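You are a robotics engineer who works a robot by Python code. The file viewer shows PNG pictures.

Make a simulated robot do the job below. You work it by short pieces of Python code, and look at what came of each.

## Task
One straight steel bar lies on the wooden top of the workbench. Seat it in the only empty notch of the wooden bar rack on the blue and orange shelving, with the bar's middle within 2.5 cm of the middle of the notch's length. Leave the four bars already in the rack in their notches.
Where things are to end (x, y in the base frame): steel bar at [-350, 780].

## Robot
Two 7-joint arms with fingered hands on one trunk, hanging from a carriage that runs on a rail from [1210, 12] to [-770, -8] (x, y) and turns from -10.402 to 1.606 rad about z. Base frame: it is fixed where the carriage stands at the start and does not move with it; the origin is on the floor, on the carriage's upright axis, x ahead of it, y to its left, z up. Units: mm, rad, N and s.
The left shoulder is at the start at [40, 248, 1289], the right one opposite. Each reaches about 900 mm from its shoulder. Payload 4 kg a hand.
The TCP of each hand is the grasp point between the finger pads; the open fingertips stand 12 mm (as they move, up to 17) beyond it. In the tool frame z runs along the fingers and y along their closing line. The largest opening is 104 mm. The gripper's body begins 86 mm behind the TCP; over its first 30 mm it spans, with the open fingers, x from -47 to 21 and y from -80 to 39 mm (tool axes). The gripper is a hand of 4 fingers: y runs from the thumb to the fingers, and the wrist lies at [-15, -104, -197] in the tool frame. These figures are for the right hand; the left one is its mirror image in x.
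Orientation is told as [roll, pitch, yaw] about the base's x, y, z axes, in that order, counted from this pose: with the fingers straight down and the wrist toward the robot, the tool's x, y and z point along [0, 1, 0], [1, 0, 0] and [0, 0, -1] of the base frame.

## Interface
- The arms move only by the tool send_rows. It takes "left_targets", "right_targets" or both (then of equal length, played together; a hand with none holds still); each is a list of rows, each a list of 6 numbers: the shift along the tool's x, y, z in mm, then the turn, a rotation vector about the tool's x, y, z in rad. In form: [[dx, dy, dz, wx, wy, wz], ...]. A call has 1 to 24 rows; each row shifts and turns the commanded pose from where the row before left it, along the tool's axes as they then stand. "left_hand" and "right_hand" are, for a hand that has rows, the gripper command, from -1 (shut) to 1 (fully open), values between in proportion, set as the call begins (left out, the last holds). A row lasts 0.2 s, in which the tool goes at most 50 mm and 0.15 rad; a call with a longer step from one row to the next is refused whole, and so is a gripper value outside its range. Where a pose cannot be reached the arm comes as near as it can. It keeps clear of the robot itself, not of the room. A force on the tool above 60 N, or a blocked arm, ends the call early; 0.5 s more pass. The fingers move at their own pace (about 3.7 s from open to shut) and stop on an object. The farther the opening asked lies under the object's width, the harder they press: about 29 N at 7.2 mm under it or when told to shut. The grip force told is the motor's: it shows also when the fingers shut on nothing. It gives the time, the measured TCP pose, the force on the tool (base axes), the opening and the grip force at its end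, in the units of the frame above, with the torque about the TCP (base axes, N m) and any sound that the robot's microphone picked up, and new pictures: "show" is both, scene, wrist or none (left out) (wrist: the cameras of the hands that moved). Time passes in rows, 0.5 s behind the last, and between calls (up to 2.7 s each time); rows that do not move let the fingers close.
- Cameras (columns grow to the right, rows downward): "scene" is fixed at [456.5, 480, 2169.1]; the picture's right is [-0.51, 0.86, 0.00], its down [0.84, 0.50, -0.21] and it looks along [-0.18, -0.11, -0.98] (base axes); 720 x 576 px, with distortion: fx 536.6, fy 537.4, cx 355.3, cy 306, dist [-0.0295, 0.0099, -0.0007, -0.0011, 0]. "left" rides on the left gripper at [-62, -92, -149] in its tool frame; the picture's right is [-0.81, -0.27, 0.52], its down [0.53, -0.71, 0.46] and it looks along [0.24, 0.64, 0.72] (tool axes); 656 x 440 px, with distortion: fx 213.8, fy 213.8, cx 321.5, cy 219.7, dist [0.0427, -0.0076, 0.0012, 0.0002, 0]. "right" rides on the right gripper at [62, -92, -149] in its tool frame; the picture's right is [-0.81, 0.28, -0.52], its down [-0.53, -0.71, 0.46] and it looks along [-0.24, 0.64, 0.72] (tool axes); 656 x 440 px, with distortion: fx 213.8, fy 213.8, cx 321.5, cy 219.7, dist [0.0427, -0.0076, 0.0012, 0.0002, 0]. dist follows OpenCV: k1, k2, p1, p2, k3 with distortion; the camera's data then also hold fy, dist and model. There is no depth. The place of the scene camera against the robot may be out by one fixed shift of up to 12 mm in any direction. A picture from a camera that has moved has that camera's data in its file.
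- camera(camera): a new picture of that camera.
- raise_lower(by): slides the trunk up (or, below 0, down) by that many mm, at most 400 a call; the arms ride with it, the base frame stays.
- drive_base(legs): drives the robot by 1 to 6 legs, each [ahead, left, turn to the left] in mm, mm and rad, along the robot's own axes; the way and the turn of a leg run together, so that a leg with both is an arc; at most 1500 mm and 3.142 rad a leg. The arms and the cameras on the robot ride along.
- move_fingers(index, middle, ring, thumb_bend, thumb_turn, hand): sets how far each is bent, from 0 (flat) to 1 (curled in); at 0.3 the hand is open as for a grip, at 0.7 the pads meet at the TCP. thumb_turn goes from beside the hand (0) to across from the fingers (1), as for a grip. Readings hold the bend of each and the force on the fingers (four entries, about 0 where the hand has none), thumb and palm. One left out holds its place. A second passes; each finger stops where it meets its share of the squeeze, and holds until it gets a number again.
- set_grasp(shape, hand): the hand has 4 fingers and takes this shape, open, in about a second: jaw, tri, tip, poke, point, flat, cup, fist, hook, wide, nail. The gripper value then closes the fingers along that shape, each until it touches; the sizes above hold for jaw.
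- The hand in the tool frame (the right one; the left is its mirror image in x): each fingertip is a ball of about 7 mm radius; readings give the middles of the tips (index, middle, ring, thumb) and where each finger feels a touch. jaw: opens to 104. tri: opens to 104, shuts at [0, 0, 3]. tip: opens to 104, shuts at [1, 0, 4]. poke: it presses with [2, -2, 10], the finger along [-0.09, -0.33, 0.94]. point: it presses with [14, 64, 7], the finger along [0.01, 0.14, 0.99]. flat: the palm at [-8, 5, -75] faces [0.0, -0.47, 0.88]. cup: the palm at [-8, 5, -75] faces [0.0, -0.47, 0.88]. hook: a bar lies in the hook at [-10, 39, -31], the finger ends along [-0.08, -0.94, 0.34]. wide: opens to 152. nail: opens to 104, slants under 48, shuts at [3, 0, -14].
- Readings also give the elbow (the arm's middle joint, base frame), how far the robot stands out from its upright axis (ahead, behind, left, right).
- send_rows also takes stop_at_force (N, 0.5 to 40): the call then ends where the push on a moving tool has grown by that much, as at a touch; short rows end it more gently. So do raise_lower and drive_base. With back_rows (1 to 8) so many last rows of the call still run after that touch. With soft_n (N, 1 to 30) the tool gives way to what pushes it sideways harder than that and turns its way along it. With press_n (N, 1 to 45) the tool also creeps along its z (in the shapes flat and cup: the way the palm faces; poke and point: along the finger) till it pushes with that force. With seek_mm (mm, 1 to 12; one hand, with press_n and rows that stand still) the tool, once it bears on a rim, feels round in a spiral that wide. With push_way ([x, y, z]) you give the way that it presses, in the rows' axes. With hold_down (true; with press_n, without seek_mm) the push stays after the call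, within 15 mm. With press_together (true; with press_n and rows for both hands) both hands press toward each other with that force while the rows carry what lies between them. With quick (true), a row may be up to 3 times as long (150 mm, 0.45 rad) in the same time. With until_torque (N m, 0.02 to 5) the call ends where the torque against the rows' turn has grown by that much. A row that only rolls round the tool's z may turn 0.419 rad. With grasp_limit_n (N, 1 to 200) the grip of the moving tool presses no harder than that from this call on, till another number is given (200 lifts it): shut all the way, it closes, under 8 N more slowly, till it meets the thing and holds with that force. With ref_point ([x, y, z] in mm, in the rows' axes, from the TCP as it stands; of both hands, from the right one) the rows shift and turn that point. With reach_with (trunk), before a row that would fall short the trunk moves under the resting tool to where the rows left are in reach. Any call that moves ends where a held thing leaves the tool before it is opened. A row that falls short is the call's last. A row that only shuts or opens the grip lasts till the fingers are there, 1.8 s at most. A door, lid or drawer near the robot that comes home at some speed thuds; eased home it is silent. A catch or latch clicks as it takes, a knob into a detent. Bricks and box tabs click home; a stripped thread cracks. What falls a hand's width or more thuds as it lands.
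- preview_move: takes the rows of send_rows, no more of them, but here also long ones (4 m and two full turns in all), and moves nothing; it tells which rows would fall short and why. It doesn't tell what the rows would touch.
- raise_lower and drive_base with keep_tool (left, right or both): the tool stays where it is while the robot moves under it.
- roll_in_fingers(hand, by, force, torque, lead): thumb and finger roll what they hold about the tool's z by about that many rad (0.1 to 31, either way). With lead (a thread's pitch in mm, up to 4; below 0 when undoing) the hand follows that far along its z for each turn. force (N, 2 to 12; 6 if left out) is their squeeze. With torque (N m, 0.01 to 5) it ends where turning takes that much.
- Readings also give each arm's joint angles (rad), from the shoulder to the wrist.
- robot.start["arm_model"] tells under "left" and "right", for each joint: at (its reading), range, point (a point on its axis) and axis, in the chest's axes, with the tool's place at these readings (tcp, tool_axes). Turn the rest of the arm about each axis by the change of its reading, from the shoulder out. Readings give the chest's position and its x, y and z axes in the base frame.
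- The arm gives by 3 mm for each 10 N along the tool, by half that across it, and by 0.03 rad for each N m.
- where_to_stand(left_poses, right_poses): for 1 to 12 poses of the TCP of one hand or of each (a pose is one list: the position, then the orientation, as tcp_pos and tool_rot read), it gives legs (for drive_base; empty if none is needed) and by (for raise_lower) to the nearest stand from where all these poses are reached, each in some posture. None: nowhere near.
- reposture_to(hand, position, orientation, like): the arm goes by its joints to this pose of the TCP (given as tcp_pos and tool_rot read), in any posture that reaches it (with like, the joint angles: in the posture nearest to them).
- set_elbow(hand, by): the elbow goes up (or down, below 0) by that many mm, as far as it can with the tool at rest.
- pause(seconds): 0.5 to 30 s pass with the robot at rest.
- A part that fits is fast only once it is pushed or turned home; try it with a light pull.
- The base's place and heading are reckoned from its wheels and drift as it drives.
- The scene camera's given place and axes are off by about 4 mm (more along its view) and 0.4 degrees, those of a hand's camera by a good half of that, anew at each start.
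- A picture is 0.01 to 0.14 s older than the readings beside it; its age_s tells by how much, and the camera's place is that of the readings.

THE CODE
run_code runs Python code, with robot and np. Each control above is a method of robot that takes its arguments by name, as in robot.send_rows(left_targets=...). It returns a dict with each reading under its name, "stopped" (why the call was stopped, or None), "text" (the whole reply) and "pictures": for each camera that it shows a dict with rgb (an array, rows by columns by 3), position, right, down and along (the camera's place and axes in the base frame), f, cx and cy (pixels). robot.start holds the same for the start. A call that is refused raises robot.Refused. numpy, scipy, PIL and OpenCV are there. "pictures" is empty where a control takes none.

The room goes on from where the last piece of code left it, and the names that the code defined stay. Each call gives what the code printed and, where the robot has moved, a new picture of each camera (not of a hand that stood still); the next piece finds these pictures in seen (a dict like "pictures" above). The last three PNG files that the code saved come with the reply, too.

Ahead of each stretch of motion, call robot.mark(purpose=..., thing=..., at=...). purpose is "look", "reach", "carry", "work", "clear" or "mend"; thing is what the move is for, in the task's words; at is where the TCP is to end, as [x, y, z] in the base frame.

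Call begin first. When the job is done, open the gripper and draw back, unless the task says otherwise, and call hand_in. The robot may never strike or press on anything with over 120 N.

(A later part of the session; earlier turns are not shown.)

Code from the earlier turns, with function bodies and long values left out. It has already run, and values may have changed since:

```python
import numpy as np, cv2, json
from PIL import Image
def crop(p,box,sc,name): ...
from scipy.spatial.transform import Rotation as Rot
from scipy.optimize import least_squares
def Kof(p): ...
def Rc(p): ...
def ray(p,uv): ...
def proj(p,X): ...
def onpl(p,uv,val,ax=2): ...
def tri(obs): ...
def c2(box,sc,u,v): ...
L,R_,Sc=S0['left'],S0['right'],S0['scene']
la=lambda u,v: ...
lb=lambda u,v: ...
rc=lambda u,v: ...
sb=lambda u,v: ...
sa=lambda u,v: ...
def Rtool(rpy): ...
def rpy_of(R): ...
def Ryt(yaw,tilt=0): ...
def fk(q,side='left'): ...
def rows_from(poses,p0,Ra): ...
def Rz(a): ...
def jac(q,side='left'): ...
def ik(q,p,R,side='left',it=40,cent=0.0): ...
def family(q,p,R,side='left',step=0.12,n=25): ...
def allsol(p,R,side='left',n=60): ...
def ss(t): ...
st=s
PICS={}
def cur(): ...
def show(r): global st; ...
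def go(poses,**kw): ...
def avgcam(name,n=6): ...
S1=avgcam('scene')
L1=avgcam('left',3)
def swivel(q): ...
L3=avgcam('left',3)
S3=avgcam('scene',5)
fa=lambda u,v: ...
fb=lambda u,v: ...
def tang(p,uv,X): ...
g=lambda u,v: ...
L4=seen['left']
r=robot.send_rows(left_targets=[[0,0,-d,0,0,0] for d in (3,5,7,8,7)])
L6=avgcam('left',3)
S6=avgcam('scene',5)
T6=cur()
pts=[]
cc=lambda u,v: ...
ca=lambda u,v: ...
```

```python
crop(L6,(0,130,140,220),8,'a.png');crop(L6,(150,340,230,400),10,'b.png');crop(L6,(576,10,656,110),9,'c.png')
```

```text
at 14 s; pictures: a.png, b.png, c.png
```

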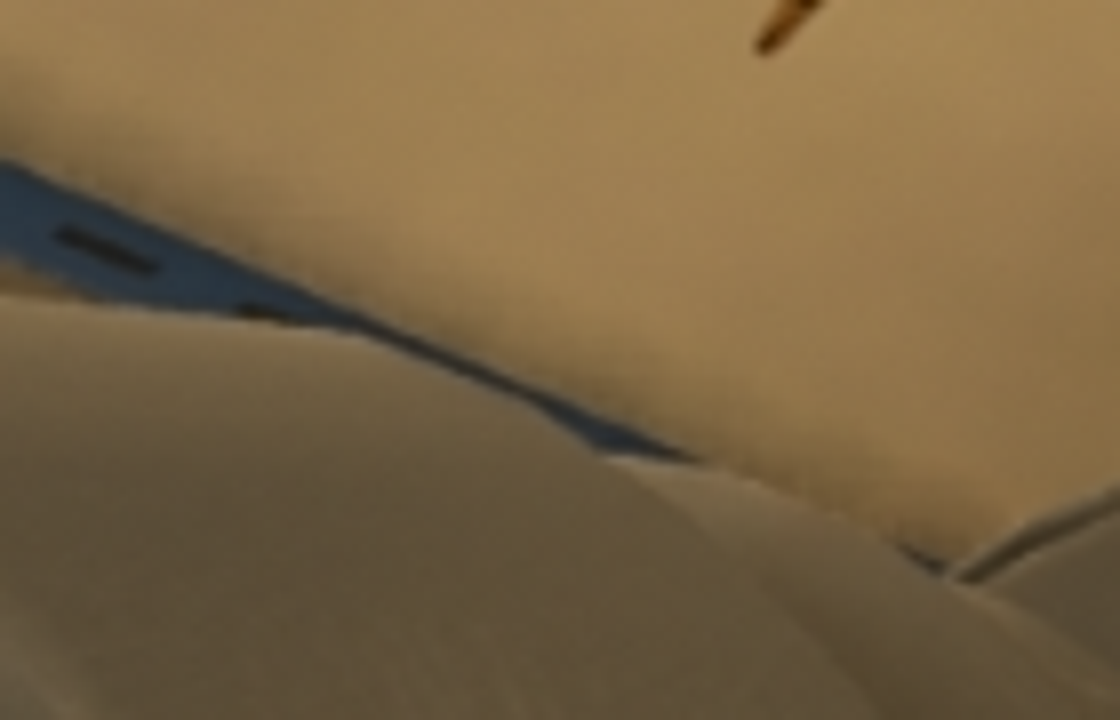

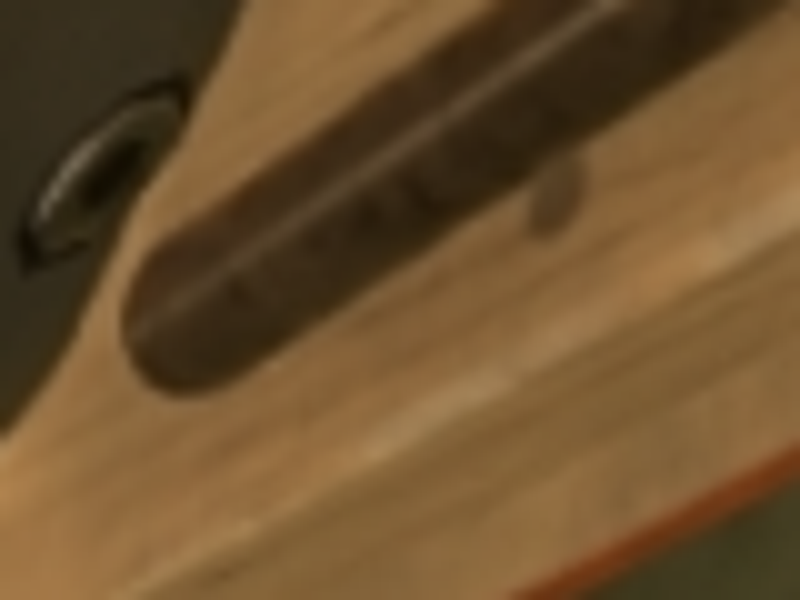

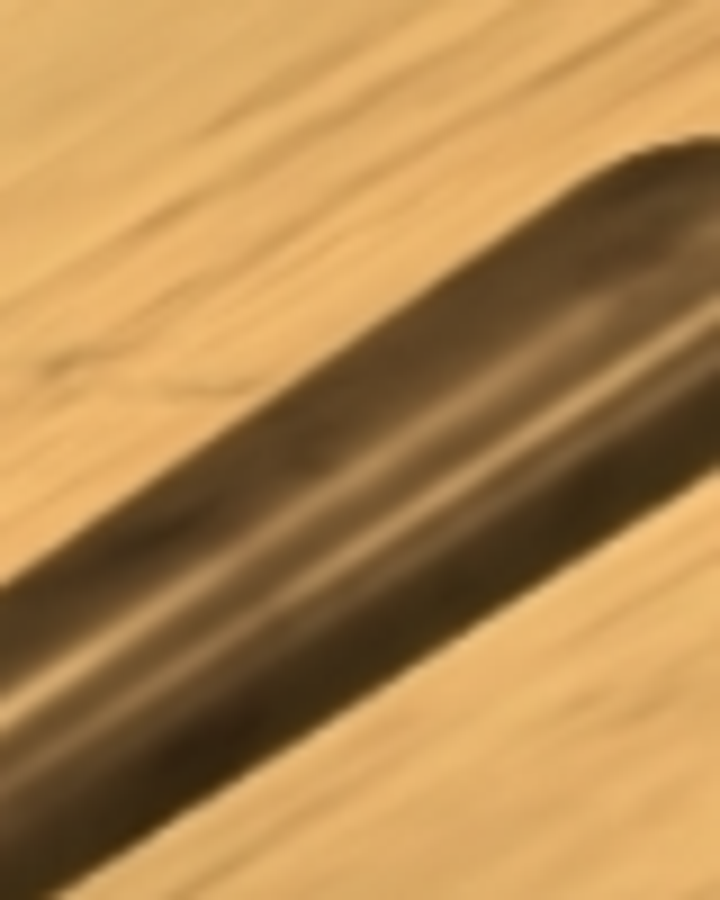

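```python
def scorr(p,d=(-6,9,-12)):
    p=dict(p);p['position']=np.array(p['position'])+d;return p
SC=scorr(S1)
for X,sk in pts: print(onpl(SC,sk,899)-X)
for x in (-130,-150,-170,-190):
    print(x,onpl(L6,c2((0,130),8,20,162),x,0),onpl(L6,c2((0,130),8,690,455),x,0),onpl(SC,ca(1098,580),x,0))
# simplified arm geometry
def segbox(a,b,lo,hi):
    t=np.linspace(0,1,12)[:,None];P=a+(b-a)*t
    return np.linalg.norm(np.maximum(0,np.maximum(lo-P,P-hi)),axis=1).min()
BOX={'post':([-210,449,0],[-160,490,2000]),'upper':([-1200,452,1350],[-160,880,1400]),'shelf':([-1200,452,945],[-160,880,990]),'rack':([-590,495,985],[-115,820,1045])}
def clear(S,E,W):
    out=[]
    for k,(lo,hi) in BOX.items():
        lo=np.array(lo);hi=np.array(hi)
        out+= [(segbox(S,E,lo,hi)-50,k+':ua'),(segbox(E,E,lo,hi)-70,k+':el'),(segbox(E,W,lo,hi)-45,k+':fa'),(segbox(W,W,lo,hi)-65,k+':wr')]
    return min(out)
def armgeo(x0,th,zc,p,R,sw):
    S=np.array([x0,x0*0.0101,zc])+Rz(th)@[40,248.3,0];W=np.array(p)+R@[15,-104.5,-197]
    d=np.linalg.norm(W-S);n=(W-S)/d
    if d>672 or d<275: return None
    a=(326**2-353**2+d*d)/(2*d);h=np.sqrt(326**2-a*a)
    dn=np.array([0,0,-1.]);dn-=n*(dn@n);dn/=np.linalg.norm(dn);o=np.cross(n,dn)
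    u=np.cos(sw)*dn+np.sin(sw)*o;E=S+a*n+h*u
    f=(W-E)/353;ang=np.arccos(f@(R@[0,.602,.7985]))
    return S,E,W,d,ang
for x0,th,zc,tilt in [(-770,0,1439,.4),(-770,.3,1439,.4),(-770,.3,1380,.4),(-770,.3,1380,.2),(-700,.4,1380,.4)]:
    print('stand',x0,th,zc,tilt)
    for p in [(-470,300,1010),(-470,420,1075),(-470,530,1080),(-400,680,1080),(-350,780,1070),(-350,780,1025)]:
        o=[]
        for sw in (0,20,40,60,80):
            G=armgeo(x0,th,zc,p,Ryt(np.pi/2,tilt),np.radians(sw))
            o.append('--' if G is None else '%4.0f %-9s w%.2f'%(*clear(*G[:3]),G[4]))
        print('  ',p,None if G is None else round(G[3]),' | '.join(o))
```

```text
[4.81  0.454 0.   ]
[ 1.601 -0.444  0.   ]
[ 2.002 -0.845  0.   ]
[ 1.515 -1.45   0.   ]
-130 [-130.     844.994 1170.499] [-130.     842.356 1024.19 ] [-130.     862.779 1119.747]
-150 [-150.     865.527 1172.949] [-150.     862.808 1022.103] [-150.     875.657 1084.007]
-170 [-170.     886.06  1175.398] [-170.     883.259 1020.016] [-170.     888.534 1048.267]
-190 [-190.     906.593 1177.848] [-190.     903.711 1017.929] [-190.     901.412 1012.527]
stand -770 0 1439 0.4
   (-470, 300, 1010) 395  151 upper:ua  w1.98 |  104 shelf:el  w2.19 |   80 upper:ua  w2.32 |   44 upper:ua  w2.34 |    1 upper:el  w2.23
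   (-470, 420, 1075) 332  162 upper:ua  w1.67 |  118 shelf:el  w1.91 |   69 upper:ua  w2.09 |   13 upper:ua  w2.19 |  -44 upper:ua  w2.18
   (-470, 530, 1080) 348   95 upper:wr  w1.36 |   95 upper:wr  w1.57 |   87 upper:ua  w1.74 |   22 upper:ua  w1.85 |  -43 upper:ua  w1.89
   (-400, 680, 1080) 467   64 upper:wr  w1.16 |   64 upper:wr  w1.32 |   64 upper:wr  w1.44 |   19 upper:ua  w1.51 |  -39 upper:ua  w1.52
   (-350, 780, 1070) 565   74 upper:wr  w1.01 |   74 upper:wr  w1.13 |   47 upper:ua  w1.21 |    6 upper:ua  w1.26 |  -39 upper:ua  w1.26
   (-350, 780, 1025) 585   56 rack:wr   w0.93 |   56 rack:wr   w1.04 |   54 upper:ua  w1.13 |   17 upper:ua  w1.18 |  -25 upper:ua  w1.19
stand -770 0.3 1439 0.4
   (-470, 300, 1010) 446  160 upper:ua  w1.92 |  116 shelf:el  w2.12 |   96 upper:ua  w2.25 |   59 upper:ua  w2.27 |    7 upper:el  w2.19
   (-470, 420, 1075) 390  161 upper:ua  w1.70 |  110 shelf:el  w1.92 |   78 upper:ua  w2.09 |   23 upper:ua  w2.17 |  -34 upper:ua  w2.14
   (-470, 530, 1080) 404   95 upper:wr  w1.44 |   95 upper:wr  w1.65 |   78 upper:ua  w1.80 |   20 upper:ua  w1.89 |  -40 upper:ua  w1.90
   (-400, 680, 1080) 520   64 upper:wr  w1.20 |   64 upper:wr  w1.35 |   60 upper:ua  w1.46 |   12 upper:ua  w1.52 |  -40 upper:ua  w1.52
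   (-350, 780, 1070) 616   74 upper:wr  w1.01 |   63 upper:ua  w1.11 |   32 upper:ua  w1.17 |   -3 upper:ua  w1.21 |  -38 upper:ua  w1.21
   (-350, 780, 1025) 634   56 rack:wr   w0.93 |   56 rack:wr   w1.02 |   39 upper:ua  w1.08 |    9 upper:ua  w1.12 |  -21 upper:ua  w1.12
stand -770 0.3 1380 0.4
   (-470, 300, 1010) 410  150 shelf:el  w2.00 |   79 shelf:el  w2.22 |   61 shelf:el  w2.37 |   79 rack:el   w2.40 |   41 upper:el  w2.30
   (-470, 420, 1075) 360  150 shelf:el  w1.79 |   68 shelf:el  w2.02 |   56 shelf:el  w2.20 |   58 upper:ua  w2.27 |    2 upper:ua  w2.23
   (-470, 530, 1080) 376   95 upper:wr  w1.55 |   65 shelf:el  w1.75 |   57 shelf:el  w1.91 |   54 upper:ua  w1.99 |   -4 upper:ua  w1.98
   (-400, 680, 1080) 498   64 upper:wr  w1.30 |   57 shelf:el  w1.45 |   64 upper:wr  w1.56 |   45 upper:ua  w1.61 |   -5 upper:ua  w1.60
   (-350, 780, 1070) 597   74 upper:wr  w1.10 |   74 upper:wr  w1.21 |   66 upper:ua  w1.28 |   32 upper:ua  w1.31 |   -4 upper:ua  w1.30
   (-350, 780, 1025) 611   56 rack:wr   w1.03 |   56 rack:wr   w1.13 |   56 rack:wr   w1.20 |   42 upper:ua  w1.23 |   10 upper:ua  w1.23
stand -770 0.3 1380 0.2
   (-470, 300, 1010) 385  151 shelf:el  w2.00 |   74 shelf:el  w2.19 |   59 shelf:el  w2.29 |   75 upper:ua  w2.28 |   24 upper:ua  w2.15
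   (-470, 420, 1075) 349  137 upper:wr  w1.86 |   65 shelf:el  w2.06 |   59 shelf:el  w2.18 |   51 upper:ua  w2.19 |   -9 upper:ua  w2.09
   (-470, 530, 1080) 375   52 upper:wr  w1.67 |   52 upper:wr  w1.84 |   52 upper:wr  w1.93 |   48 upper:ua  w1.95 |  -13 upper:ua  w1.87
   (-400, 680, 1080) 507   33 upper:wr  w1.44 |   33 upper:wr  w1.55 |   33 upper:wr  w1.61 |   33 upper:wr  w1.60 |  -15 upper:ua  w1.54
   (-350, 780, 1070) 609   43 upper:wr  w1.21 |   43 upper:wr  w1.28 |   43 upper:wr  w1.32 |   19 upper:ua  w1.31 |  -14 upper:ua  w1.26
   (-350, 780, 1025) 620   82 rack:el   w1.12 |   81 rack:el   w1.19 |   59 upper:ua  w1.23 |   30 upper:ua  w1.23 |   -1 upper:ua  w1.19
stand -700 0.4 1380 0.4
   (-470, 300, 1010) 374  139 shelf:el  w2.03 |   68 shelf:el  w2.26 |   57 shelf:el  w2.41 |   68 rack:el   w2.44 |   38 upper:el  w2.32
   (-470, 420, 1075) 320  156 shelf:el  w1.77 |   70 shelf:el  w2.01 |   59 shelf:el  w2.20 |   56 upper:ua  w2.29 |   -1 upper:ua  w2.25
   (-470, 530, 1080) 340   95 upper:wr  w1.50 |   78 shelf:el  w1.71 |   59 shelf:el  w1.88 |   58 upper:ua  w1.97 |   -4 upper:ua  w1.97
   (-400, 680, 1080) 466   64 upper:wr  w1.29 |   54 shelf:el  w1.44 |   64 upper:wr  w1.55 |   51 upper:ua  w1.60 |   -3 upper:ua  w1.59
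   (-350, 780, 1070) 567   70 rack:fa   w1.11 |   61 rack:el   w1.22 |   74 upper:wr  w1.30 |   38 upper:ua  w1.33 |   -4 upper:ua  w1.32
   (-350, 780, 1025) 582   50 rack:fa   w1.03 |   51 rack:fa   w1.14 |   56 rack:wr   w1.22 |   48 upper:ua  w1.26 |   10 upper:ua  w1.26
at 14 s; pictures: none, as the robot has not moved
```

```python
BOX={'post':([-222,447,0],[-170,490,2000]),'upper':([-1200,450,1335],[-170,890,1400]),'shelf':([-1200,450,915],[-170,890,975]),'rack':([-590,495,965],[-115,820,1030])}
camT=T6[1].T@(np.array(L6['position'])-T6[0]);camR=Rc(L6)@T6[1]
def vcam(p,R):
    c=dict(L6);c['position']=np.array(p)+R@camT;M=camR@R.T;c['right'],c['down'],c['along']=M;return c
def drawline(im,c,a,b,col,sc=1,off=(0,0)):
    P=np.linspace(a,b,30);Y=(P-c['position'])@Rc(c).T;ok=(Y[:,2]>0.4*np.linalg.norm(Y,axis=1))
    uv=(proj(c,P)+0.5-off)*sc-0.5
    for i in range(29):
        if ok[i] and ok[i+1]: cv2.line(im,tuple((uv[i]*16).astype(int).tolist()),tuple((uv[i+1]*16).astype(int).tolist()),col,1,cv2.LINE_AA,4)
def simview(p,R):
    c=vcam(p,R);im=L6['rgb'].copy()
    for y in (555,611,667,724,780): drawline(im,c,(-581,y,1005),(-119,y,1005),(255,255,255))
    for x in (-220,-480): drawline(im,c,(x,510,1015),(x,820,1015),(255,255,0))
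    for x in (-650,-750): drawline(im,c,(x,460,1050),(x,820,1050),(0,255,255))
    drawline(im,c,(-1100,450,960),(-180,450,960),(255,80,0));drawline(im,c,(-1100,450,1340),(-180,450,1340),(255,80,0))
    drawline(im,c,(-220,449,700),(-220,449,1500),(0,80,255))
    return im
ims=[simview(p,Ryt(np.radians(y),t)) for p,y,t in [((-380,290,1000),80,0.15),((-380,290,1060),70,0.3),((-460,420,1075),75,0.3),((-350,780,1050),90,0.3)]]
Image.fromarray(np.vstack([np.hstack(ims[:2]),np.hstack(ims[2:])])).save('a.png')
```

```text
at 14 s; pictures: a.png
```

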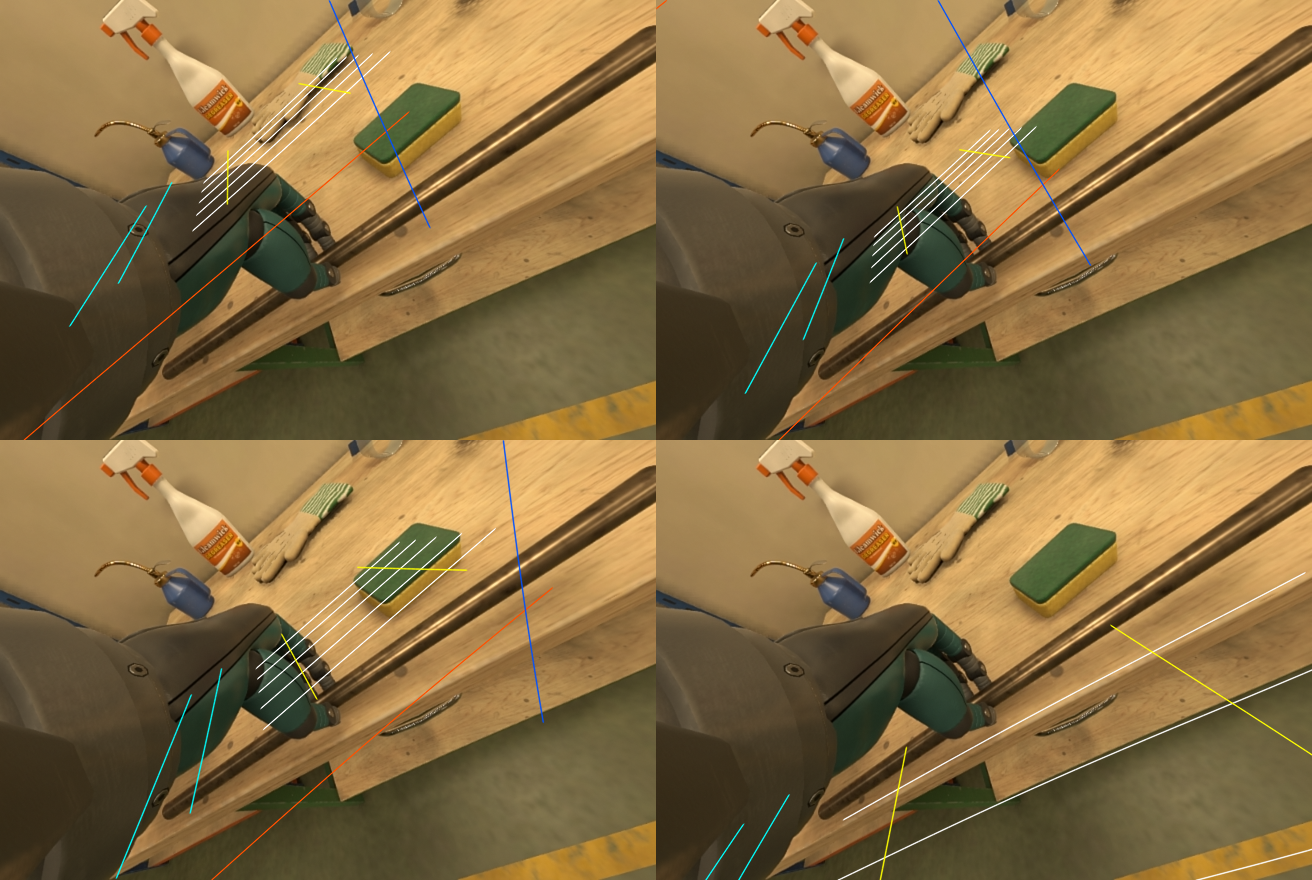

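```python
ims=[simview(p,Ryt(np.radians(y),t)) for p,y,t in [((-316,266,942),90,0),((-380,300,960),104,0),((-400,300,960),90,0),((-400,300,980),95,0.0)]]
Image.fromarray(np.vstack([np.hstack(ims[:2]),np.hstack(ims[2:])])).save('a.png')
c=np.array(st['chest position']);q=np.array(st['left_joint angles'])
for p,y in [((454,274,942),90),((454,200,960),90),((435,205,960),78),((435,205,975),80)]:
    qq,e=ik(q,np.array(p)-c,Ryt(np.radians(y)));print(p,y,e)
    for k in family(qq,np.array(p)-c,Ryt(np.radians(y)),step=0.3,n=6): print('   ',round(swivel(k)),k,(fk(k)[2][3]+c).round())
```

```text
(454, 274, 942) 90 1.9286667771195756e-05
    -17 [ 0.049 -0.233 -0.009  1.647 -0.883 -1.665  1.488] [  86.  173. 1125.]
    -5 [ 0.061 -0.077 -0.141  1.647 -0.722 -1.77   1.59 ] [  90.  219. 1118.]
    7 [ 0.092  0.071 -0.271  1.647 -0.553 -1.854  1.706] [  99.  264. 1119.]
    18 [ 0.14   0.209 -0.403  1.647 -0.378 -1.915  1.833] [ 113.  304. 1126.]
    28 [ 0.206  0.333 -0.54   1.647 -0.2   -1.952  1.966] [ 130.  340. 1139.]
    38 [ 0.289  0.443 -0.686  1.647 -0.025 -1.966  2.1  ] [ 149.  370. 1157.]
    48 [ 0.39   0.536 -0.844  1.647  0.145 -1.958  2.229] [ 170.  394. 1178.]
    57 [ 0.508  0.61  -1.014  1.647  0.304 -1.933  2.349] [ 191.  413. 1201.]
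    66 [ 0.641  0.664 -1.195  1.647  0.452 -1.892  2.459] [ 213.  426. 1226.]
    75 [ 0.785  0.696 -1.386  1.648  0.589 -1.838  2.557] [ 234.  433. 1253.]
    84 [ 0.935  0.706 -1.582  1.648  0.717 -1.773  2.644] [ 255.  436. 1280.]
    93 [ 1.087  0.693 -1.78   1.648  0.839 -1.696  2.723] [ 275.  433. 1308.]
(454, 200, 960) 90 0.14517498488203817
    -22 [ 0.062 -0.329 -0.121  1.618 -0.975 -1.746  1.562] [  90.  140. 1135.]
    -10 [ 0.091 -0.178 -0.249  1.618 -0.807 -1.857  1.654] [  99.  184. 1125.]
    1 [ 0.136 -0.038 -0.375  1.618 -0.63  -1.948  1.763] [ 113.  225. 1122.]
    38 [ 0.288  0.445 -0.801  1.751 -0.028 -1.962  2.21 ] [ 147.  368. 1155.]
    68 [ 0.805  0.531 -1.377  1.618  0.596 -1.962  2.619] [ 257.  387. 1238.]
    77 [ 0.946  0.543 -1.558  1.618  0.746 -1.892  2.714] [ 279.  390. 1267.]
    87 [ 1.091  0.534 -1.742  1.618  0.888 -1.807  2.796] [ 299.  388. 1298.]
    97 [ 1.234  0.5   -1.927  1.618  1.025 -1.709  2.866] [ 318.  379. 1330.]
    107 [ 1.371  0.441 -2.109  1.618  1.159 -1.598  2.925] [ 336.  363. 1363.]
    118 [ 1.496  0.358 -2.284  1.618  1.294 -1.473  2.969] [ 350.  340. 1395.]
(435, 205, 960) 78 4.029397783941031e-08
    -26 [-0.078 -0.363 -0.115  1.765 -1.007 -1.583  1.347] [  47.  130. 1135.]
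    -14 [-0.047 -0.197 -0.233  1.765 -0.859 -1.709  1.44 ] [  55.  178. 1121.]
    -3 [-0.    -0.04  -0.351  1.765 -0.701 -1.816  1.55 ] [  69.  225. 1115.]
    9 [ 0.062  0.103 -0.471  1.765 -0.534 -1.901  1.674] [  88.  268. 1117.]
    19 [ 0.139  0.232 -0.596  1.765 -0.362 -1.961  1.808] [ 110.  306. 1126.]
(435, 205, 975) 80 0.08062778947569552
    -25 [-0.061 -0.358 -0.13   1.788 -1.01  -1.642  1.354] [  52.  131. 1135.]
    -13 [-0.029 -0.192 -0.245  1.788 -0.86  -1.769  1.448] [  61.  179. 1121.]
    -2 [ 0.02  -0.037 -0.359  1.788 -0.698 -1.875  1.559] [  75.  226. 1116.]
    9 [ 0.083  0.105 -0.475  1.788 -0.528 -1.958  1.684] [  94.  269. 1118.]
    37 [ 0.287  0.445 -0.804  1.794 -0.043 -1.962  2.061] [ 146.  368. 1155.]
    69 [ 0.788  0.619 -1.396  1.788  0.527 -1.959  2.515] [ 244.  412. 1244.]
    78 [ 0.941  0.629 -1.576  1.788  0.664 -1.895  2.617] [ 267.  415. 1273.]
    87 [ 1.096  0.617 -1.76   1.788  0.794 -1.816  2.709] [ 288.  412. 1305.]
    96 [ 1.249  0.58  -1.943  1.788  0.918 -1.723  2.791] [ 309.  403. 1337.]
    106 [ 1.396  0.518 -2.122  1.788  1.04  -1.615  2.864] [ 328.  386. 1372.]
    116 [ 1.53   0.429 -2.293  1.788  1.161 -1.492  2.927] [ 344.  363. 1406.]
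at 14 s; pictures: a.png
```

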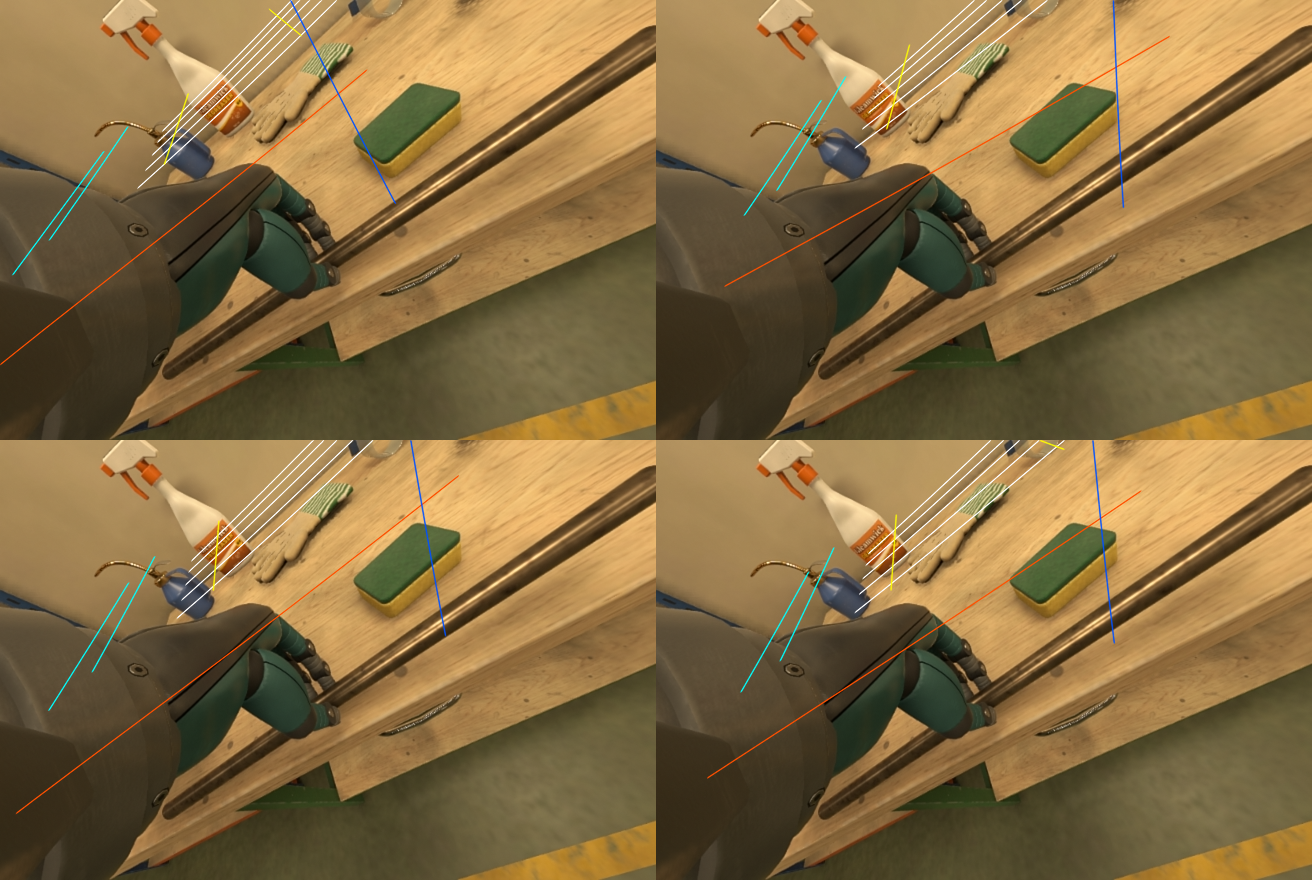

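```python
r=robot.set_elbow(hand='left',by=-39);show(r);print(swivel(st['left_joint angles']),r.get('left_touch'))
```

```text
stopped None
time_s 15.2
left_tcp_pos [453.9, 274.0, 942.3]
left_tool_rot [-0.003, -0.003, 1.569]
left_ft_force [0.1, 1.0, -9.9]
left_ft_torque [0.01, -0.06, 0.01]
left_grip_width 8.8
left_grip_force 29.0
left_finger forces [16.1, 9.6, 1.1, 0.0, 26.3, 0.1]
left_fingertips [[-2.9, 12.5, 3.7], [10.8, 10.6, 4.2], [26.4, 9.1, -0.7], [-1.7, -15.0, 3.1]]
left_joint angles [0.122, 0.166, -0.358, 1.646, -0.44, -1.892, 1.791]
left_elbow [107.4, 290.8, 1126.0]
robot x, y, heading [3.2, 0.6, 0.006]
stands out [719.0, 94.0, 358.0, 336.0]
chest position [0.4, 0.4, 1439.0]
14.118411309629991 [[-3.7, 9.3, 3.9], [9.8, 7.6, 4.1], [26.2, 4.3, 1.6], [0.3, -9.8, 2.9]]
at 15 s; pictures: scene
```

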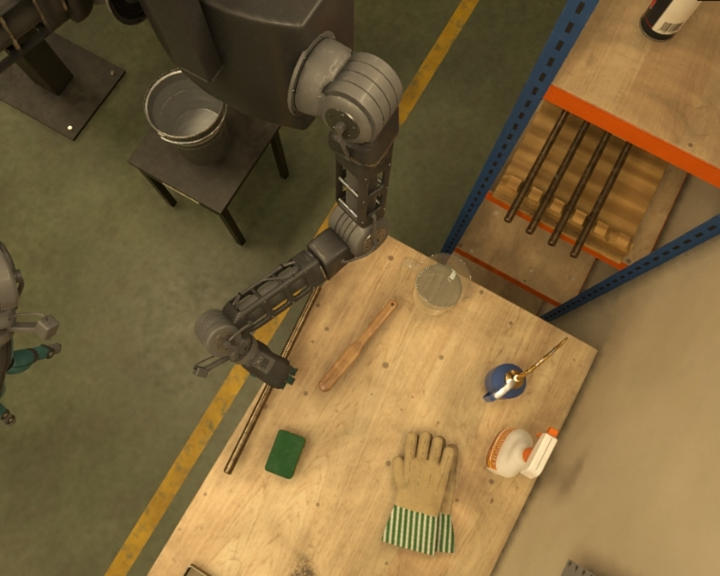

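```python
def barend_scene(p,guess,z):
    return onpl(scorr(p),guess,z)
A=[]
for k in range(3):
    l=robot.camera(camera='left')['pictures']['left'];sc=robot.camera(camera='scene')['pictures']['scene'];A.append((l,sc))
    if k<2:
        r=robot.pause(seconds=1.0);st=r;print(r['time_s'],r['left_finger forces'],r['left_fingertips'],r['left_touch'],r['left_bend'],r['left_ft_force'],r['left_ft_torque'])
Image.fromarray(np.vstack([np.hstack([L6['rgb'],A[0][0]['rgb']]),np.hstack([A[1][0]['rgb'],A[2][0]['rgb']])])).save('a.png')
im=np.hstack([x['rgb'][280:490,200:340] for x in [S6]+[a[1] for a in A]]);crop(im,(0,0,im.shape[1],im.shape[0]),2.5,'b.png')
```

```text
16.2 [15.7, 9.7, 1.4, 0.1, 25.8, 0.1] [[-2.9, 12.5, 3.7], [9.8, 12.0, 4.5], [26.4, 8.6, -0.1], [0.1, -14.6, 2.8]] [[-3.8, 9.2, 4.5], [10.1, 7.3, 3.8], [26.8, 3.9, 1.5], [0.2, -9.6, 3.4]] [0.65, 0.66, 0.69, 0.64, 1.0] [-0.3, -1.0, -9.7] [0.02, -0.02, 0.03]
17.2 [15.9, 9.6, 1.2, 0.1, 25.7, 0.1] [[-2.9, 12.5, 3.7], [9.8, 12.0, 4.5], [26.4, 8.6, -0.1], [0.1, -14.6, 2.8]] [[-3.9, 9.3, 4.2], [9.6, 6.9, 4.6], [28.0, 4.4, 1.9], [0.1, -10.6, 3.9]] [0.65, 0.66, 0.69, 0.64, 1.0] [0.7, -0.6, -10.1] [0.04, -0.03, 0.0]
at 17 s; pictures: scene, a.png, b.png
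```

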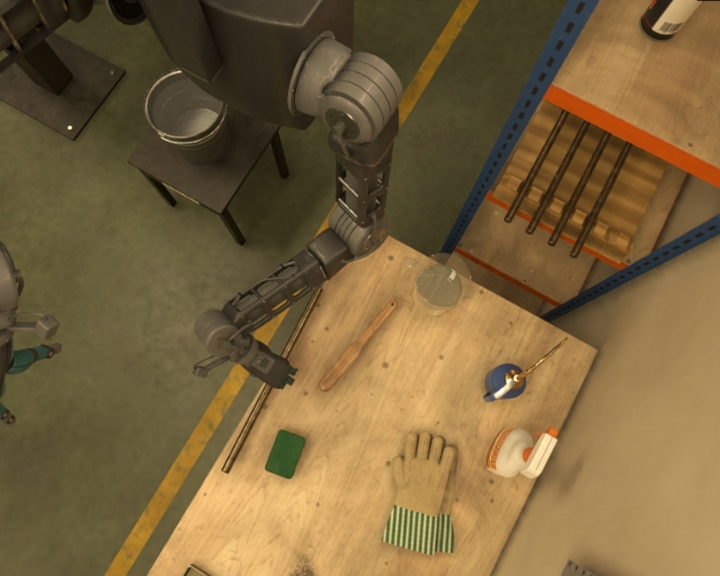

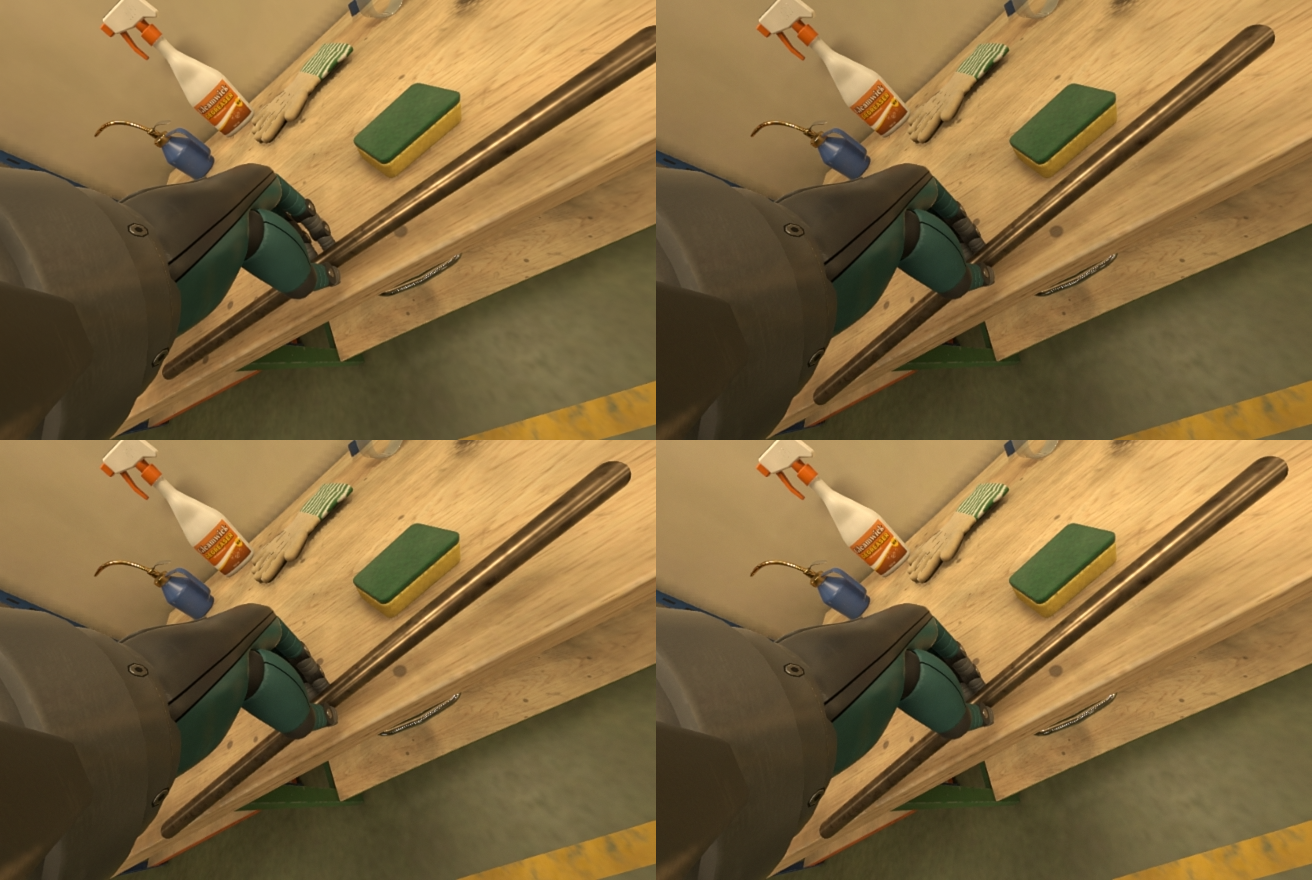

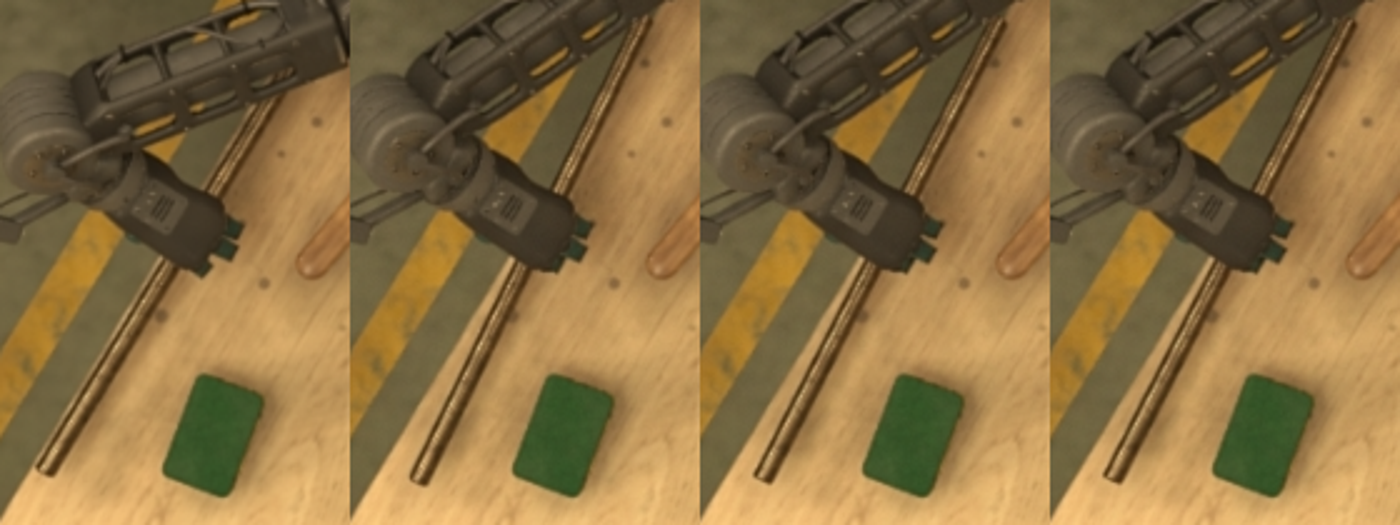

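```python
from scipy.ndimage import map_coordinates, gaussian_filter
BL=462.;BR=9.
def bar_axis(x):
    c=np.array(x[:3]);d=np.array([1,np.tan(x[3]),np.tan(x[4])]);return c,d/np.linalg.norm(d)
def contour(cam,c,d,ss_,ends=(1,-1),Lb=None):
    Lb=Lb or BL
    o=np.array(cam['position']);v=o-c;al=v@d;v=v-d*al;D=np.linalg.norm(v);v/=D;w=np.cross(d,v);a=np.arccos(BR/D)
    P=[];T=[]
    for sg in (1,-1):
        for t in ss_:
            P.append(c+d*t+BR*(np.cos(a)*v+sg*np.sin(a)*w));T.append(d*sg)
    for e in ends:
        hidden=e*al<Lb/2
        for b in np.linspace(-1.1,1.1,9):
            b2=b if hidden else np.pi+b
            P.append(c+d*e*Lb/2+BR*(np.cos(b2)*v+np.sin(b2)*w));T.append(-np.sin(b2)*v+np.cos(b2)*w)
    P=np.array(P);uv=proj(cam,P);tv=proj(cam,P+np.array(T))-uv;n=np.c_[tv[:,1],-tv[:,0]];n/=np.linalg.norm(n,axis=1)[:,None]
    inner=proj(cam,c+np.outer(np.clip((P-c)@d,-Lb/2+15,Lb/2-15),d));n*=np.sign(((uv-inner)*n).sum(1))[:,None]
    return uv,n
def edges(cam,uv,n,w):
    g=np.log(gaussian_filter(cam['rgb'].astype(float).mean(2),0.6)+60)
    t=np.arange(-w,w+.01,.2);S=uv[:,None]+n[:,None]*t[None,:,None]
    v=map_coordinates(g,[S[...,1],S[...,0]],order=3,mode='nearest');dv=np.gradient(v,axis=1)*5
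    i=(dv*(1+0.35*t/w)).argmax(1);H,W=g.shape
    E=uv+n*t[i][:,None]
    ok=(dv[np.arange(len(i)),i]>0.05)&(E[:,0]>1)&(E[:,0]<W-2)&(E[:,1]>1)&(E[:,1]<H-2)&(i>0)&(i<len(t)-1)
    return E,ok
SSL=np.r_[np.linspace(-220,-30,24),np.linspace(90,220,14)]
def fitbar(l,x0,draw=None,ws=(7,5,3,2)):
    cam=vcam([0,0,0],np.eye(3));cam['rgb']=l['rgb'];x=np.array(x0,float)
    for w in ws:
        uv,n=contour(cam,*bar_axis(x),SSL);E,ok=edges(cam,uv,n,w)
        def f(y):
            u,_=contour(cam,*bar_axis(y),SSL);return np.r_[(((u-E)*n).sum(1))[ok],(y[1]+1.3)/0.4,(y[2]-4)/1.5]
        o=least_squares(f,x,loss='cauchy',f_scale=0.6,x_scale=[1,1,1,.01,.01]);x=o.x
    if draw:
        im=cv2.resize(l['rgb'],None,fx=2,fy=2,interpolation=cv2.INTER_CUBIC)
        for u in contour(cam,*bar_axis(x),SSL)[0]: cv2.circle(im,(int(u[0]*2+1),int(u[1]*2+1)),1,(0,255,255),-1)
        Image.fromarray(im).save(draw)
    return x,ok.sum(),np.median(abs(o.fun))
def initbar(e_near,e_far):
    cam=vcam([0,0,0],np.eye(3))
    def f(y):
        c,d=bar_axis(y);return np.r_[proj(cam,c-d*BL/2)[0]-e_near,proj(cam,c+d*BL/2)[0]-e_far,(y[1]+1.3)*3,(y[2]-4)]
    return least_squares(f,[3,-1.3,4,0,0]).x
print(fitbar(L6,initbar((655,44),(170,371))))
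for (l,_),e in zip(A,[((604,39),(166,396)),((615,34),(168,391)),((616,30),(171,391))]):
    xb,*o=fitbar(l,initbar(*e),'a.png');print(xb,o)
```

```text
(array([ 7.88 ,  1.532,  4.246, -0.008,  0.095]), np.int64(87), np.float64(0.029099217874574083))
[10.224  1.36   4.442 -0.105  0.096] [np.int64(94), np.float64(0.1656085275041383)]
[10.295  1.596  4.675 -0.083  0.107] [np.int64(94), np.float64(0.12184443607309978)]
[10.262  1.569  4.689 -0.085  0.119] [np.int64(94), np.float64(0.16013949245006837)]
at 17 s; pictures: a.png
```

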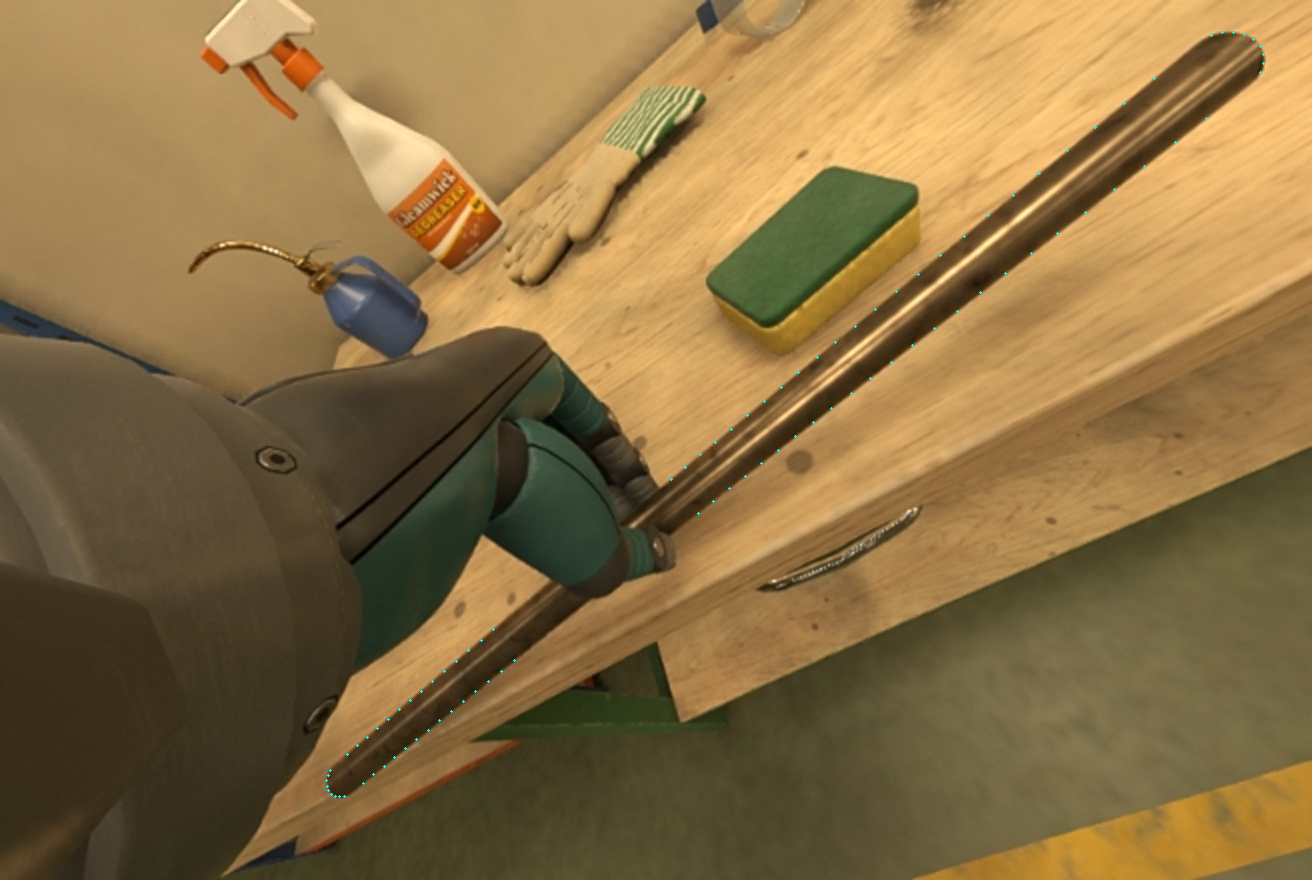

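```python
L5=PICS['5']['left']
print('closed on bench',fitbar(L5,initbar((648,76),(160,366)),'a.png'))
# joint fit: bar on the bench in all left pictures, with camera mount error
def camerr(c,e):
    c=dict(c);M=Rc(c);c['position']=np.array(c['position'])+M.T@e[:3];M=Rot.from_rotvec(e[3:]).as_matrix()@M;c['right'],c['down'],c['along']=M;return c
views=[(L,np.linspace(-220,220,20),(1,-1)),(L1,np.linspace(-130,220,20),(1,)),(L3,np.r_[np.linspace(-220,-90,8),np.linspace(30,220,14)],(1,-1)),(L4,np.r_[np.linspace(-200,-90,8),np.linspace(30,215,14)],())]
y=np.r_[450,277,908,0.005,462,np.zeros(6)]
for w in (4,3,2):
    D=[]
    for c,sv,en in views:
        uv,n=contour(camerr(c,y[5:]),*bar_axis([*y[:4],0]),sv,en,y[4]);D.append((n,*edges(c,uv,n,w)))
    def f(y):
        out=[]
        for (c,sv,en),(n,E,ok) in zip(views,D):
            u,_=contour(camerr(c,y[5:]),*bar_axis([*y[:4],0]),sv,en,y[4]);out.append(((u-E)*n).sum(1)[ok]/2)
        return np.r_[np.concatenate(out),y[5:8]/2.2,y[8:]/0.004,(y[2]-908)/1.]
    o=least_squares(f,y,x_scale=[1,1,1,.01,1,1,1,1,.01,.01,.01]);y=o.x;print(y,np.std(o.fun))
CE=y[5:].copy()
tq=[]
for k in range(12):
    r=robot.camera(camera='left');tq.append(r.get('left_ft_torque'))
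print(r.get('time_s'),tq)
```

```text
closed on bench (array([37.654, -4.203, -6.888,  0.052,  0.078]), np.int64(64), np.float64(0.20265697819887496))
[448.274 276.19  907.753   0.002 461.809  -0.861   0.45   -1.123   0.002  -0.004   0.001] 0.2969214443200716
[448.323 276.004 907.82    0.002 462.123  -0.646   0.555  -0.882   0.001  -0.004   0.001] 0.26440764313802634
[448.302 276.025 907.851   0.002 461.941  -0.541   0.519  -0.733   0.001  -0.004   0.001] 0.23931212065149218
None [None, None, None, None, None, None, None, None, None, None, None, None]
at 17 s; pictures: a.png
```

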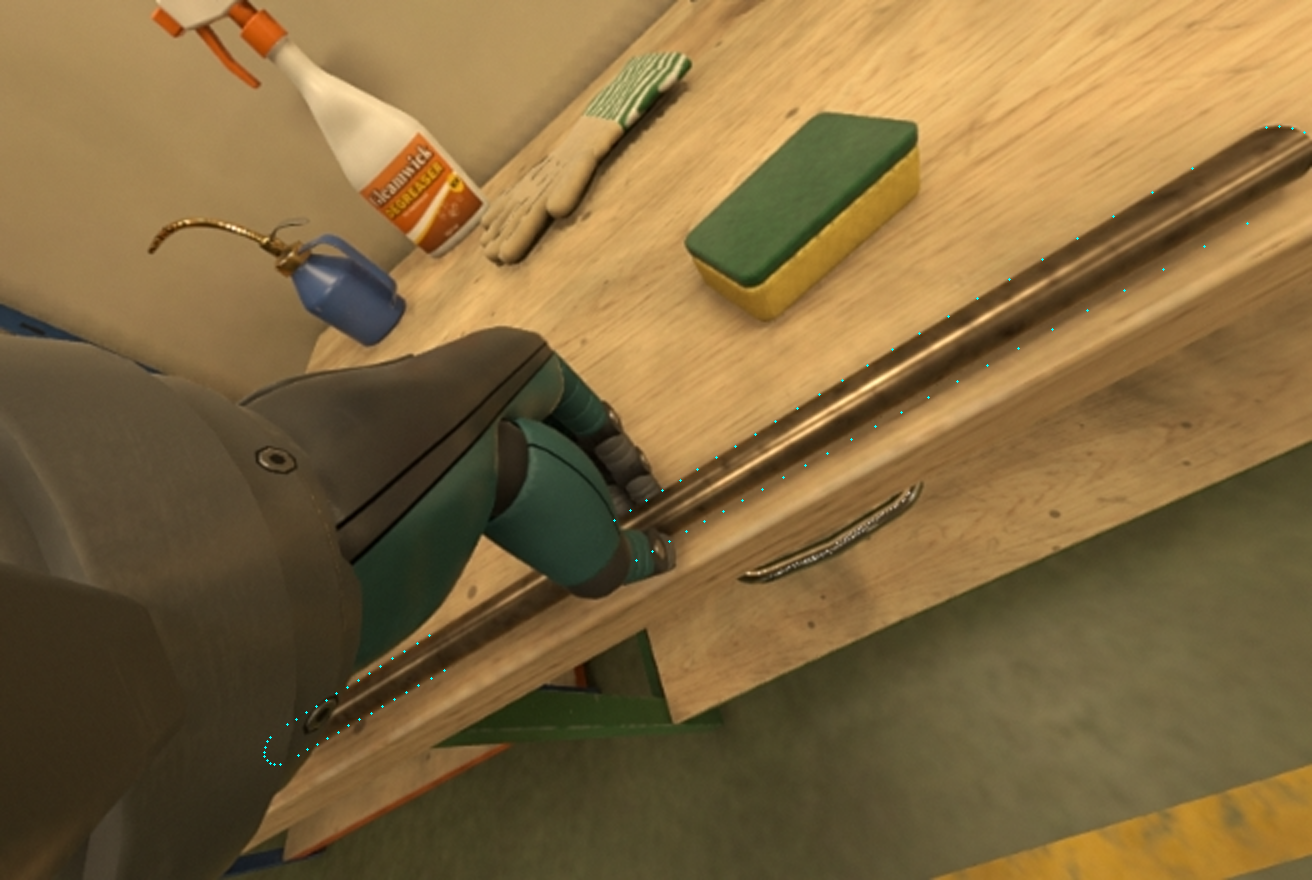

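```python
def fitbar(l,x0,draw=None,ws=(6,4,3,2),ends=(1,-1)):
    cam=camerr(vcam([0,0,0],np.eye(3)),CE);cam['rgb']=l['rgb'];x=np.array(x0,float)
    for w in ws:
        uv,n=contour(cam,*bar_axis(x),SSL,ends);E,ok=edges(cam,uv,n,w)
        def f(y):
            u,_=contour(cam,*bar_axis(y),SSL,ends);return np.r_[(((u-E)*n).sum(1))[ok],(y[1]+.5)/1.,(y[2]-3.5)/1.5]
        o=least_squares(f,x,loss='cauchy',f_scale=0.6,x_scale=[1,1,1,.01,.01]);x=o.x
    if draw:
        im=cv2.resize(l['rgb'],None,fx=2,fy=2,interpolation=cv2.INTER_CUBIC)
        for u in contour(cam,*bar_axis(x),SSL)[0]: cv2.circle(im,(int(u[0]*2+1),int(u[1]*2+1)),1,(0,255,255),-1)
        Image.fromarray(im).save(draw)
    return x,int(ok.sum()),round(float(np.median(abs(o.fun))),3)
print('bench',fitbar(L5,[6.4,0,2.7,-0.02,0],ws=(4,3,2),ends=(-1,)))
print('lift',fitbar(L6,[7,0,3.5,-0.008,0.095]))
for (l,_),x0 in zip(A,[(-.105,.096),(-.083,.107),(-.085,.119)]):
    xb,*o=fitbar(l,[8,0,3.5,*x0]);c,d=bar_axis(xb);p,R=cur();print(xb,o,p+R@(c+d*231),p+R@(c-d*231))
sc=scorr(A[2][1]);print(proj(sc,[p+R@(c-d*231),p+R@(c+d*231)]))
im=np.hstack([x['rgb'][190:310,270:370] for x in [L5,L6,A[2][0]]]);crop(im,(0,0,im.shape[1],im.shape[0]),5,'b.png')
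crop(A[2][1],(205,450,245,490),12,'c.png')
```

```text
bench (array([ 5.931,  1.536,  2.997, -0.006, -0.005]), 78, 0.035)
lift (array([ 8.127,  0.326,  4.146, -0.007,  0.099]), 87, 0.035)
[10.452  0.137  4.348 -0.105  0.1  ] [94, 0.163] [215.541 251.362 913.16 ] [672.599 298.376 961.44 ]
[10.458  0.395  4.599 -0.083  0.11 ] [94, 0.142] [215.344 256.672 910.469] [672.788 293.583 963.632]
[10.389  0.373  4.623 -0.084  0.122] [94, 0.046] [215.765 256.265 907.819] [672.506 293.946 966.232]
[[224.    465.909]
 [321.759 285.851]]
at 17 s; pictures: b.png, c.png
```

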